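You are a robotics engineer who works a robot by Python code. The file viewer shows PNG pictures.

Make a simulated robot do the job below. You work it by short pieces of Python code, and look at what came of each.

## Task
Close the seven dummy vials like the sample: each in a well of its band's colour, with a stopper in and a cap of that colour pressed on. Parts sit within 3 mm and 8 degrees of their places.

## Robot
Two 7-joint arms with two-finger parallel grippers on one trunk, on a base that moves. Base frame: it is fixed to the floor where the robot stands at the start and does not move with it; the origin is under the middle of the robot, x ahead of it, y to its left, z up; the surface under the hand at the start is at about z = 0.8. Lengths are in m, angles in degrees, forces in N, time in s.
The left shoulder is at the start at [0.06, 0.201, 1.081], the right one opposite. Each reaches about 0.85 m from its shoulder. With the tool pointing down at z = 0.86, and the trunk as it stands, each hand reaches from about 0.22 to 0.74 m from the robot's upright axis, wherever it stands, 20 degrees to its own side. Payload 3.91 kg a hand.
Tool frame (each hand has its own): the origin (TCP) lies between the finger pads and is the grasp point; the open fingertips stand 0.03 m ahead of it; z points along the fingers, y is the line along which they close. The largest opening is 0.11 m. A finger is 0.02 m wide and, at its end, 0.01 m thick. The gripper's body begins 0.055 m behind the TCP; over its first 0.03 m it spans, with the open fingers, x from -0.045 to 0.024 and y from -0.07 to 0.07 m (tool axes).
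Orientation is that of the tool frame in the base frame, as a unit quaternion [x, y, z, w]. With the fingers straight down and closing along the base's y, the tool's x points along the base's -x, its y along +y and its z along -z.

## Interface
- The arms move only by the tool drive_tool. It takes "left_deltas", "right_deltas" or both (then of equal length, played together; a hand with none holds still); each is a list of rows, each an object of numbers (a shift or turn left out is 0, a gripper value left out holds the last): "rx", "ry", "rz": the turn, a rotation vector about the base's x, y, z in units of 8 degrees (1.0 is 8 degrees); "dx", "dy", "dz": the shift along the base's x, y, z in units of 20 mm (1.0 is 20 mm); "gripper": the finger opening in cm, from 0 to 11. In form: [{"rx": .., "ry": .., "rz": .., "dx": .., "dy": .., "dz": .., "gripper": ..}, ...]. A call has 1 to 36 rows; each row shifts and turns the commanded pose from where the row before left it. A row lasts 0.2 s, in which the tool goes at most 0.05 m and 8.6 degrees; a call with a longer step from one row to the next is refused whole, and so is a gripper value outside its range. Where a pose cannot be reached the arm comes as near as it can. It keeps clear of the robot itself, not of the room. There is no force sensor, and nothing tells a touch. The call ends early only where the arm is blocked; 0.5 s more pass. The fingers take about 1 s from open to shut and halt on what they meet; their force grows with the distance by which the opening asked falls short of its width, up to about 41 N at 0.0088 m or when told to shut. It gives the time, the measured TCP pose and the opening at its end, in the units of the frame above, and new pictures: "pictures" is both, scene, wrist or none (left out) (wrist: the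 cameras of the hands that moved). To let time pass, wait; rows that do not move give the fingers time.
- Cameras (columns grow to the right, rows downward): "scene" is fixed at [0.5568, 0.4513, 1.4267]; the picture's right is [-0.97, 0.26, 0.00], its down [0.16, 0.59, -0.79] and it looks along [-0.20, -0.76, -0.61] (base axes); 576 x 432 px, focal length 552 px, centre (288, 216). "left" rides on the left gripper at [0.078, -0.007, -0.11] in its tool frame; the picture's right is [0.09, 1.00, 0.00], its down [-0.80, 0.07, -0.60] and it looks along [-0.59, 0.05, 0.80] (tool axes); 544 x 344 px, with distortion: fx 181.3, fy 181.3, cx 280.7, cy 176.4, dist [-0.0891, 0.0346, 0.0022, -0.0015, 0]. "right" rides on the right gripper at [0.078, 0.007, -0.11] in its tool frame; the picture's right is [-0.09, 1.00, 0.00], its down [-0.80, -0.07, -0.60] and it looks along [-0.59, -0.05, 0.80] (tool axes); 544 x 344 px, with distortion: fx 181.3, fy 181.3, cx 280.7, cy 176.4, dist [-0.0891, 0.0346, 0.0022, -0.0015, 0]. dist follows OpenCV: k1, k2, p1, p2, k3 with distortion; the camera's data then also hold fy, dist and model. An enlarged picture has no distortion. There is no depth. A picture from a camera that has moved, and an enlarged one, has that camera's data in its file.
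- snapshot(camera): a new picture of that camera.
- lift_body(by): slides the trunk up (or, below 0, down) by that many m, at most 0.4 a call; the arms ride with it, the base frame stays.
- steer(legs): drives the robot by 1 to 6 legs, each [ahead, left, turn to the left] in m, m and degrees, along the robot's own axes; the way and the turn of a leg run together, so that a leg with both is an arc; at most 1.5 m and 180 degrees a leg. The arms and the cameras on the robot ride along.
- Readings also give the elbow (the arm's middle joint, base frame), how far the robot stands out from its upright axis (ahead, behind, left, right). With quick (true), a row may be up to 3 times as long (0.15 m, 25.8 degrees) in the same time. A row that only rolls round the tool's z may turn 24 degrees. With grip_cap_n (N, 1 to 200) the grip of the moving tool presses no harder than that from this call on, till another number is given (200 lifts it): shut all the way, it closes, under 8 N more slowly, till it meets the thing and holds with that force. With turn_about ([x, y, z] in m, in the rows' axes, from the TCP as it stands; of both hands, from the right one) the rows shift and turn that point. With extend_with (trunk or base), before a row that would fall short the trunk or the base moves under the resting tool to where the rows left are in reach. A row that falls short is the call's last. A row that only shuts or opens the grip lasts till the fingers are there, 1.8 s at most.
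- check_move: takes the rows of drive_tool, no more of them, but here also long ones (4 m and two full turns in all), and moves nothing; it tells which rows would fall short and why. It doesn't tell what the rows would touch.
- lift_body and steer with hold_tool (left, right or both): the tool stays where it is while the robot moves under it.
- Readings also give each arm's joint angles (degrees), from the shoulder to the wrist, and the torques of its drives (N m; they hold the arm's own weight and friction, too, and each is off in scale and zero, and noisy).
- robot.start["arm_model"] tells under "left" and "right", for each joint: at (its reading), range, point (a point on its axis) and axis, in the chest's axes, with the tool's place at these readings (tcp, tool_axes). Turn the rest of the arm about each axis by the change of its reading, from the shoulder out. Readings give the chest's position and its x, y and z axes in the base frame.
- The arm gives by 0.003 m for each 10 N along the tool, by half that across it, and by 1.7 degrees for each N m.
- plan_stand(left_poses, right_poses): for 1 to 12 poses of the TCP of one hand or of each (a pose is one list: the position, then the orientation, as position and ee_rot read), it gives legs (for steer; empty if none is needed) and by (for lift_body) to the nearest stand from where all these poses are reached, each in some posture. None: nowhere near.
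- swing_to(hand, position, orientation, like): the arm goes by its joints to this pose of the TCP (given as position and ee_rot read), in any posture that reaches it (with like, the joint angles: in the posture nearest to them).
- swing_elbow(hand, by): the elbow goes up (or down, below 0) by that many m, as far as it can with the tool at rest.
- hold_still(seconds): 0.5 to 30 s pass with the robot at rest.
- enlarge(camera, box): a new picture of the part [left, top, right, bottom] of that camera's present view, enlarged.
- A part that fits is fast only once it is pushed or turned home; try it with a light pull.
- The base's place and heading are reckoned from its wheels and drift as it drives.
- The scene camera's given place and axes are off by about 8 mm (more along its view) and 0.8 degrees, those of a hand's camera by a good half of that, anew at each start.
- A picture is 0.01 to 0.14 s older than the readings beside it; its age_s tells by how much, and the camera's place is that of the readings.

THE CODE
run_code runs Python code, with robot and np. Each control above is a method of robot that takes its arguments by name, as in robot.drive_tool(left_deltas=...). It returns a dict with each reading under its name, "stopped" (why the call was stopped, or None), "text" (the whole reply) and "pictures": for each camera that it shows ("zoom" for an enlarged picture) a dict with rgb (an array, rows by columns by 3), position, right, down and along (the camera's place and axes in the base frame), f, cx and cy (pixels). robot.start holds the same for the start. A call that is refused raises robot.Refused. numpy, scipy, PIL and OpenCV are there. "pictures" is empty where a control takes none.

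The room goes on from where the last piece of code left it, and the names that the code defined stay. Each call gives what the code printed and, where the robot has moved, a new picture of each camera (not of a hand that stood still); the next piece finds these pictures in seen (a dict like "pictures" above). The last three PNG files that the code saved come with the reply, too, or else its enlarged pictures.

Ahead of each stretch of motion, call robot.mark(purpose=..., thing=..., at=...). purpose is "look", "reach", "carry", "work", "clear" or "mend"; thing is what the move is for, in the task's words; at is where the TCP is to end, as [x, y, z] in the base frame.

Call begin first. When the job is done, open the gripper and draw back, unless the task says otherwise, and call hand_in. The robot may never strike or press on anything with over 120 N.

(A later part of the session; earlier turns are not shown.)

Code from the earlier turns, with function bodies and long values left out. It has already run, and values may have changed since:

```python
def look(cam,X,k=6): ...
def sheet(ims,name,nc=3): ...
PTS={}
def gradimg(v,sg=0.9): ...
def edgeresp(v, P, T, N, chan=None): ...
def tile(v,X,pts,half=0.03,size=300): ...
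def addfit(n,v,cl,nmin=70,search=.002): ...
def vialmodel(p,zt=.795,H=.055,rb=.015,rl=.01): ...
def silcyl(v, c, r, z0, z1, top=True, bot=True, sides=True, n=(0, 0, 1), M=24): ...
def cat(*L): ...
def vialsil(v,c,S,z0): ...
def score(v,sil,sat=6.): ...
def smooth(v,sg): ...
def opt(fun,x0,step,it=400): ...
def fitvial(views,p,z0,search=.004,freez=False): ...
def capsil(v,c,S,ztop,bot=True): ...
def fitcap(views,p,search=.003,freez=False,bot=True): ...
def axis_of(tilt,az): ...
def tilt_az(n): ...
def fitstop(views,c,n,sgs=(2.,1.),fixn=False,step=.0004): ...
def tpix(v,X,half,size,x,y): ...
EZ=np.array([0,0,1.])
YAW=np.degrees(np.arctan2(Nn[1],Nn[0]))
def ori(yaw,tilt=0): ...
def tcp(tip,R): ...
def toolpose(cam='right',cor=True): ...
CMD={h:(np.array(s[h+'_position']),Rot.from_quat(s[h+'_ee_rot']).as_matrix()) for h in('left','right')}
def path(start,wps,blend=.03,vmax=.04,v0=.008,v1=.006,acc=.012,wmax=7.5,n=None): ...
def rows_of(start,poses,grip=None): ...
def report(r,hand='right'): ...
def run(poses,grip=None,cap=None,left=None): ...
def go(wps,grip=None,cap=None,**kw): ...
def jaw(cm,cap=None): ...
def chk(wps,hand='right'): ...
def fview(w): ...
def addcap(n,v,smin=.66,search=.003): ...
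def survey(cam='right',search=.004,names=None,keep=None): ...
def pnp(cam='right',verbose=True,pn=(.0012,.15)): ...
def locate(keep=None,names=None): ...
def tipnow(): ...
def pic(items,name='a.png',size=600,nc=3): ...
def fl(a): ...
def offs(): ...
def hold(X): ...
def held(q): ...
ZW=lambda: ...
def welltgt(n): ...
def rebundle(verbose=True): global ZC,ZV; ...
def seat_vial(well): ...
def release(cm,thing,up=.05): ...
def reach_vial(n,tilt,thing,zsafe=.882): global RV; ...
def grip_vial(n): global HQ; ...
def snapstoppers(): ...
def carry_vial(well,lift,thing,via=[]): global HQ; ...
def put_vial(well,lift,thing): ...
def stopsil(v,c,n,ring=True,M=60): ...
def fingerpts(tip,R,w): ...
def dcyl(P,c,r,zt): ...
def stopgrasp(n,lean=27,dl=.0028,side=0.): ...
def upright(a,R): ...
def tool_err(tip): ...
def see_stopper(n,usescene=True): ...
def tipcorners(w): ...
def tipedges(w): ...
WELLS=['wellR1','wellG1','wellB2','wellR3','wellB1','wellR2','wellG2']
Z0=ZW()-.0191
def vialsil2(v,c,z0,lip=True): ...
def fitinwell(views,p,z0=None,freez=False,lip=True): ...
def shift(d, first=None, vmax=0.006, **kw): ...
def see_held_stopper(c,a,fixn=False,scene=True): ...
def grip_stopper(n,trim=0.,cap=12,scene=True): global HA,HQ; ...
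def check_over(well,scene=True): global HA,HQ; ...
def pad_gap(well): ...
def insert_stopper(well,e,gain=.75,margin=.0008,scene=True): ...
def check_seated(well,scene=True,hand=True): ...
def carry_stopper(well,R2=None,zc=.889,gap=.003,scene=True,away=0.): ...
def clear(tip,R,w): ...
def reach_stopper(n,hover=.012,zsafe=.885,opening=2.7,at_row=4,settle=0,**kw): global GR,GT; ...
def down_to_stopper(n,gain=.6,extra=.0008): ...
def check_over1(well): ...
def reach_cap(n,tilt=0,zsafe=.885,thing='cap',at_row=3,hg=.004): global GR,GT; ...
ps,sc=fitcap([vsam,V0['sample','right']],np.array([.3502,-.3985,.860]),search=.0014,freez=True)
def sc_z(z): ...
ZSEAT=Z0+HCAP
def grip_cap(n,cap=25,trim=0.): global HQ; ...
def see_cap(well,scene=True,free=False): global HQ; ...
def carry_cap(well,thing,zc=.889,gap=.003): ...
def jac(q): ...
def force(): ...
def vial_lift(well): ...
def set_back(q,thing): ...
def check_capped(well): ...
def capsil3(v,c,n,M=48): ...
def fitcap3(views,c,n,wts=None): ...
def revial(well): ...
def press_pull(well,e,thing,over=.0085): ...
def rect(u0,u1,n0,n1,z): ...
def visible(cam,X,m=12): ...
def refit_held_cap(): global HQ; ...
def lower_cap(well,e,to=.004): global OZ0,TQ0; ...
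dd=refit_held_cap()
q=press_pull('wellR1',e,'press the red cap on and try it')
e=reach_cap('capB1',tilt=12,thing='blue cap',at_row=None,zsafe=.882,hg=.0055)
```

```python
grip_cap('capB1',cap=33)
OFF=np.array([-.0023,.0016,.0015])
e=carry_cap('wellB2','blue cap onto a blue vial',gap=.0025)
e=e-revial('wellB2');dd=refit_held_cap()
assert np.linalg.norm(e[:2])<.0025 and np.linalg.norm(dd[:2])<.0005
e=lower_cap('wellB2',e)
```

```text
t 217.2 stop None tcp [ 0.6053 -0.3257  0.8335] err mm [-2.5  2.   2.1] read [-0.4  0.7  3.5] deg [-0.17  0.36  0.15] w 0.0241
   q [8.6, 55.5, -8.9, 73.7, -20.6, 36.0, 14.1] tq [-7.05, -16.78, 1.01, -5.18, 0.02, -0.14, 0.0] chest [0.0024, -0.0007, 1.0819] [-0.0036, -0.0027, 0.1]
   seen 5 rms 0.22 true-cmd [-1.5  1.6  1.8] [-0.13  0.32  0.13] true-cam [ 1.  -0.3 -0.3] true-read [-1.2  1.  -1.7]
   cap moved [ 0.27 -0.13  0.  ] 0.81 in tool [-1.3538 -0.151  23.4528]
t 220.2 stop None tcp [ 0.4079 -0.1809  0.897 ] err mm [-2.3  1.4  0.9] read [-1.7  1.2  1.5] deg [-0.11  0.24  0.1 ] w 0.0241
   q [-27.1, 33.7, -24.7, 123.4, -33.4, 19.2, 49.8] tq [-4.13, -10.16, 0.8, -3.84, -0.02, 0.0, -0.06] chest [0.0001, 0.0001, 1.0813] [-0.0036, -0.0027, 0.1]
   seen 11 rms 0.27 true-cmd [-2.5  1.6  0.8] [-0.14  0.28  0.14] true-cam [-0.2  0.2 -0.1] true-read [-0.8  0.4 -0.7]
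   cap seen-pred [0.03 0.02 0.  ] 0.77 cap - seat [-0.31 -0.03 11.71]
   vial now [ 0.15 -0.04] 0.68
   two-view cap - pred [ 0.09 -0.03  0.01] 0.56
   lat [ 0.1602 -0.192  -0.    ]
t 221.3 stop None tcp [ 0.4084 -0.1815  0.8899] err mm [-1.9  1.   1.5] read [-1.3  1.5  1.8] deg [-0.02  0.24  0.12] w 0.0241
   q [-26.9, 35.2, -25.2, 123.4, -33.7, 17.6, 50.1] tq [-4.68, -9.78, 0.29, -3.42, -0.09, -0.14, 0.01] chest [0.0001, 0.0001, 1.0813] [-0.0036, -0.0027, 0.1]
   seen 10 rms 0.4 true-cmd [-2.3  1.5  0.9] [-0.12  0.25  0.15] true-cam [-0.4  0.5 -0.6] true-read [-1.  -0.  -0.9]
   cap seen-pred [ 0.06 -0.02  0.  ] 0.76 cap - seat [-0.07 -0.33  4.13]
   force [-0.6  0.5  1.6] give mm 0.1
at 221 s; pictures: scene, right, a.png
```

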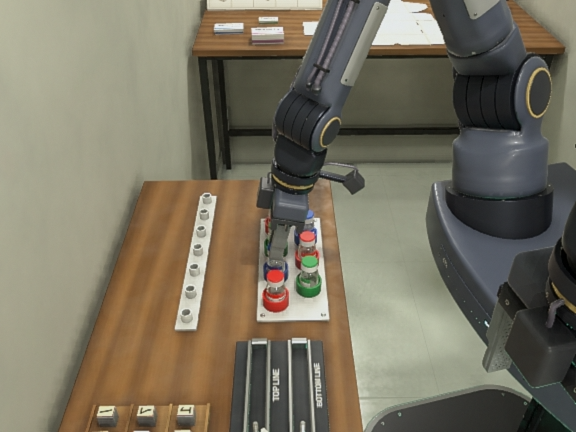

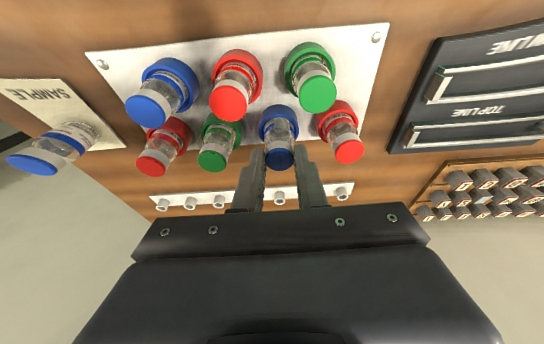

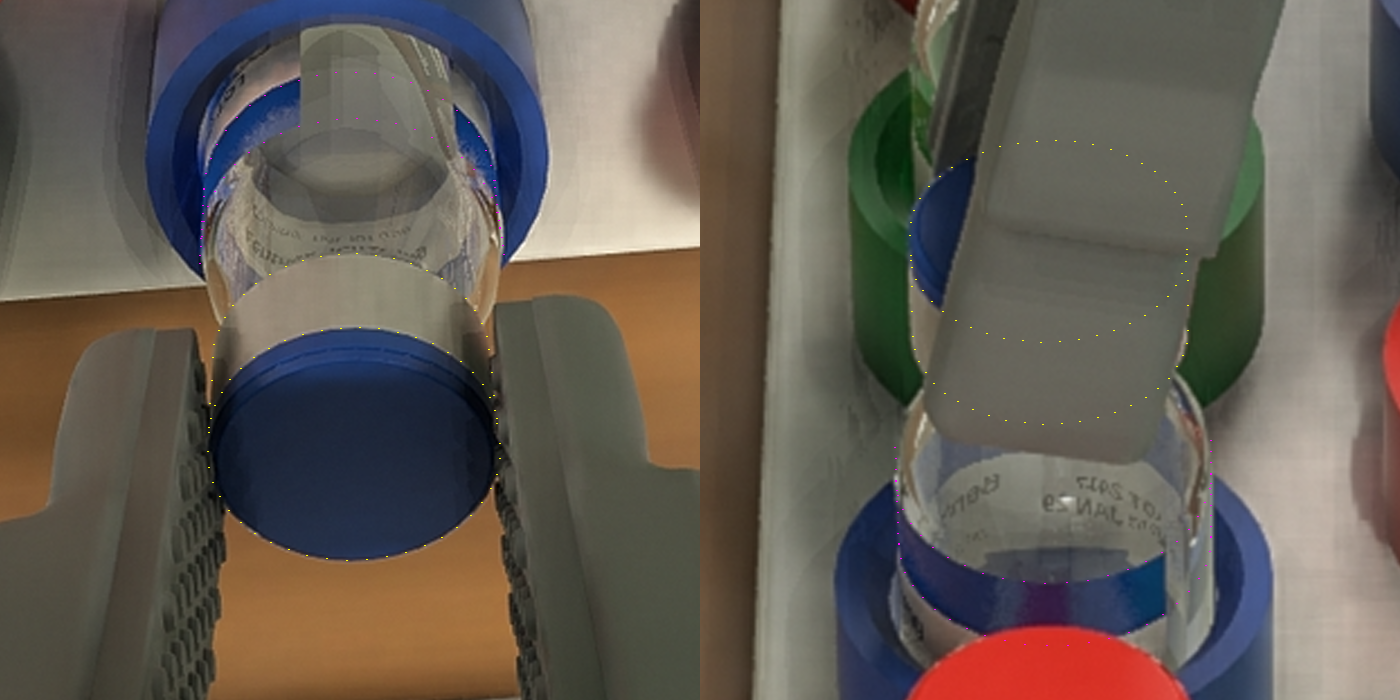

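```python
q=press_pull('wellB2',e,'press the blue cap on and try it')
```

```text
t 222.8 stop None tcp [ 0.4082 -0.1788  0.8848] err mm [-2.2  3.5  9. ] read [-0.9  1.8  9.6] deg [-0.13 -0.22  0.21] w 0.0242
   q [-27.5, 36.5, -26.1, 123.5, -34.0, 15.9, 50.9] tq [-2.88, -3.25, 0.48, -0.3, 0.23, -0.03, 0.05] chest [-0.0003, 0.0005, 1.0807] [-0.0036, -0.0027, 0.1]
   seen 10 rms 0.27 true-cmd [-2.1  2.6  8.8] [-0.23 -0.28  0.21] true-cam [ 0.1 -0.9 -0.2] true-read [-1.2  0.8 -0.8]
   force [-2.2 -1.2 23.9] give mm 8.1 cap - seat [ 0.38  0.9  -0.5 ]
t 223.7 stop None tcp [ 0.4085 -0.18    0.8876] err mm [-1.9  2.3  1.2] read [-0.8  1.1  1.1] deg [0.01 0.26 0.19] w 0.0241
   q [-26.9, 35.5, -25.3, 123.4, -33.6, 17.3, 50.1] tq [-4.87, -10.13, 0.59, -3.51, 0.0, -0.04, -0.03] chest [0.0011, -0.0005, 1.0807] [-0.0036, -0.0027, 0.1]
   seen 10 rms 0.27 true-cmd [-1.9  1.5  1. ] [-0.14  0.27  0.14] true-cam [-0.  -0.8 -0.2] true-read [-1.1  0.3 -0.1]
   vial - rest [-0.08 -0.18  2.37] 0.7
at 224 s; pictures: scene, a.png
```

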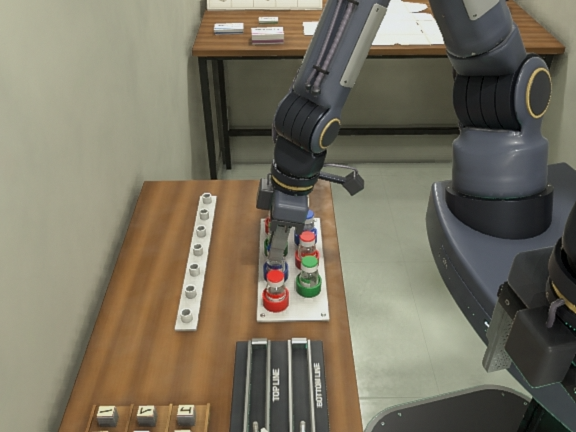

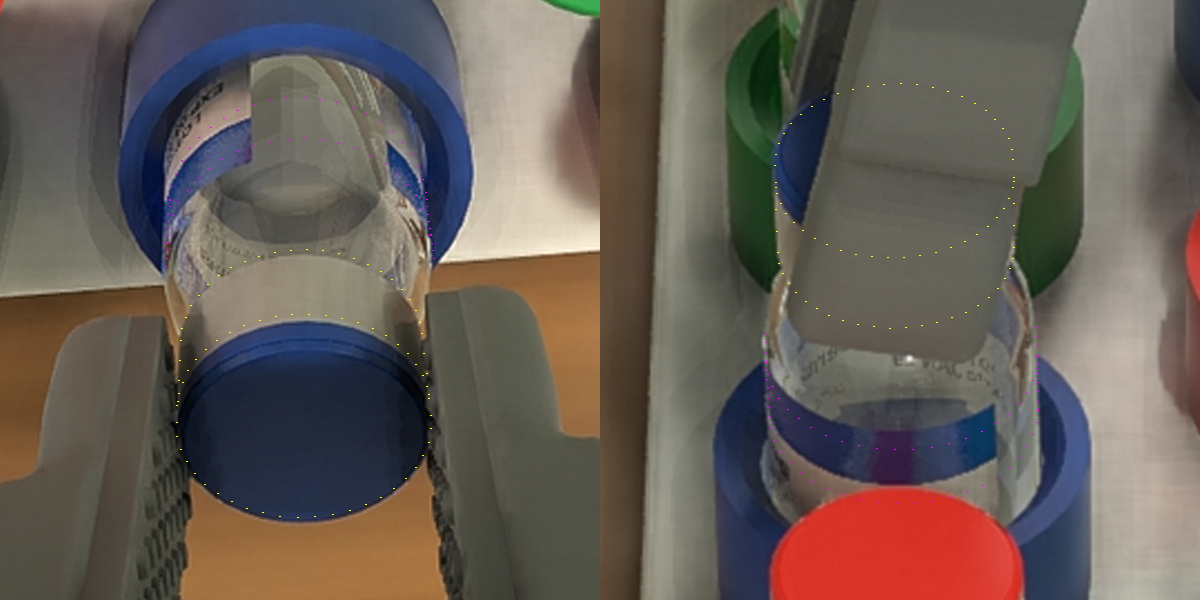

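```python
set_back(q,'blue cap')
p0,R=CMD['right'];Rf=ori(YAW,0);pf=np.array([.395,-.24,1.02])
robot.mark(purpose='clear',thing='closed vials',at=fl(pf))
go([(p0+[0,0,.05],R),(pf,Rf)],grip={3:11},blend=.025)
locate()
ims=[]
for n in WELLS:
    c=np.r_[PTS[n][:2],ZSEAT];vs=look('scene',c-[0,0,.018]);vh=look('right',c-[0,0,.018])
    p,sc=fitinwell([vs,vh],PTS[n],freez=True,lip=False)
    c1,n1,s2=fitcap3([vs,vh],np.r_[p[:2],ZSEAT],EZ)
    print(n,'vial-well',((p-np.r_[PTS[n][:2],Z0])*1000).round(1),round(sc,2),'cap-seat',((c1-np.r_[p[:2],ZSEAT])*1000).round(1),'tilt',round(tilt_az(n1)[0],1),round(s2,2))
    ims.append(tile(vs,c-[0,0,.022],[],half=.032,size=450))
vs=look('scene',ps-[0,0,.022]);print('sample moved',(fitcap([vs],ps,search=0)[0]-ps)*1000);ims.append(tile(vs,ps-[0,0,.022],[],half=.032,size=450))
sheet(ims,'b.png',nc=4)
```

```text
t 225.0 stop None tcp [ 0.4085 -0.1797  0.8846] err mm [-1.9  2.6  0.9] read [-0.6  1.3  2.2] deg [-0.29  0.33  0.18] w 0.0351
   q [-27.3, 36.2, -25.7, 123.5, -33.7, 16.6, 50.6] tq [-4.12, -9.64, 0.71, -3.76, 0.05, 0.02, -0.07] chest [0.0011, -0.0005, 1.0809] [-0.0036, -0.0027, 0.1]
t 227.0 stop None tcp [ 0.392  -0.2383  1.0208] err mm [-3.   1.7  0.8] read [-0.9  1.9  1.6] deg [0.11 0.01 0.22] w 0.1102
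   q [-18.0, 13.6, -17.8, 111.8, -19.0, 57.0, 24.6] tq [-4.12, -6.79, 1.48, -5.43, -0.06, 0.04, 0.03] chest [0.001, -0.0007, 1.0809] [-0.0036, -0.0027, 0.1]
   seen 12 rms 0.31 true-cmd [-2.5  1.4  1.5] [ 0.09 -0.    0.33] true-cam [ 0.5 -0.4  0.6] true-read [-1.6 -0.5 -0.1]
wellR1 vial-well [-0.9  0.4 -0. ] 0.74 cap-seat [0.2 0.1 0.5] tilt 0.2 0.85
wellG1 vial-well [-0.9 -0.3  0.2] 0.71 cap-seat [0.1 0.1 0.5] tilt 1.0 0.85
wellB2 vial-well [-0.4  0.2  0.1] 0.76 cap-seat [-0.1  0.3  0.5] tilt 0.8 0.85
wellR3 vial-well [-0.2  0.7 -0. ] 0.83 cap-seat [0.1 0.1 0.6] tilt 0.3 0.84
wellB1 vial-well [-0.5 -0.2  0.1] 0.76 cap-seat [-0.  -0.   0.5] tilt 0.3 0.85
wellR2 vial-well [ 0.  -0.9 -0.1] 0.77 cap-seat [0.1 0.2 0.6] tilt 1.1 0.86
wellG2 vial-well [-0.9 -0.6 -0. ] 0.75 cap-seat [0.1 0.2 0.6] tilt 0.2 0.86
sample moved [-0.1424  0.0351  0.    ]
at 227 s; pictures: scene, right, b.png
```

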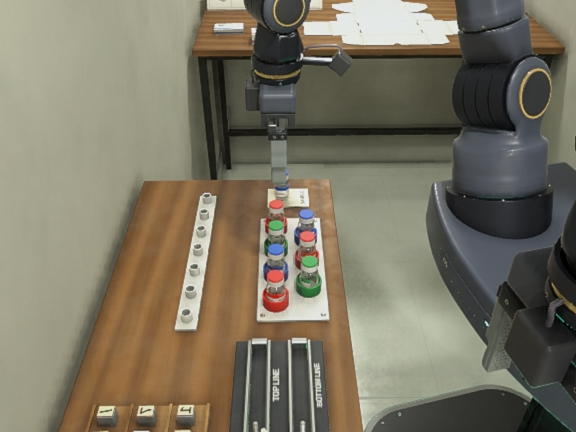

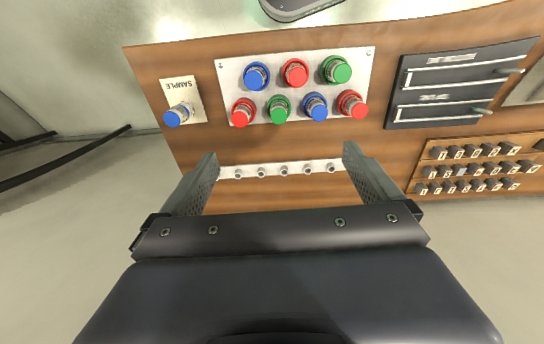

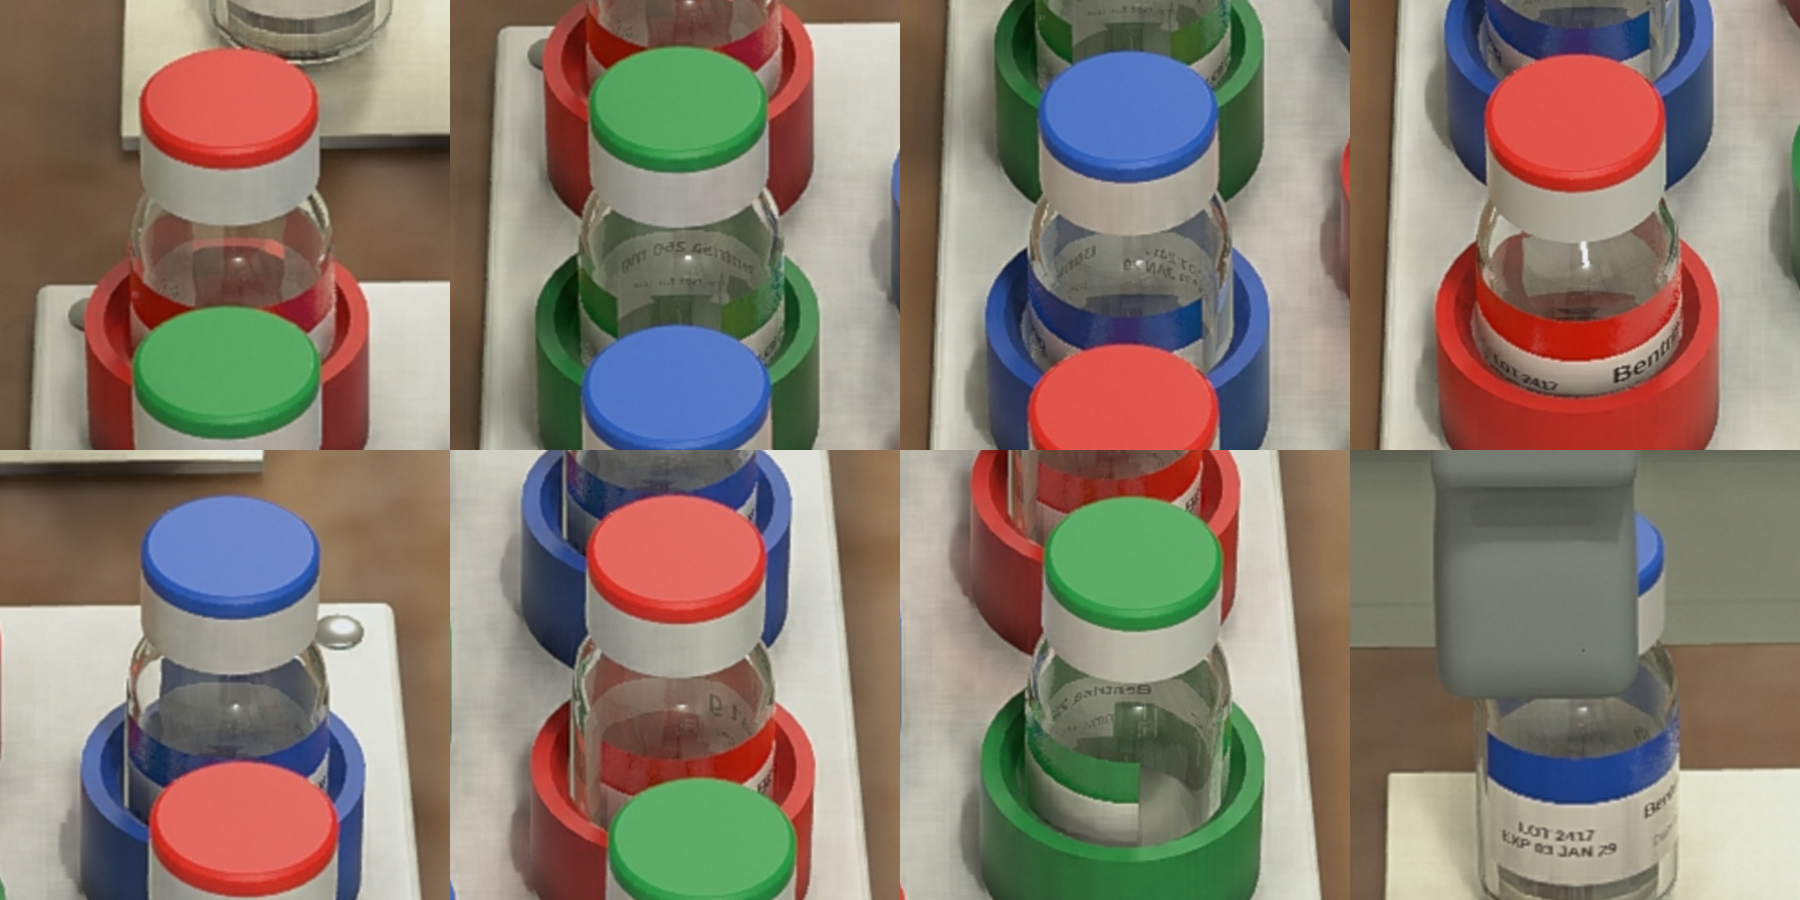

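Request:
hand_in()

```text
Handed in.
```

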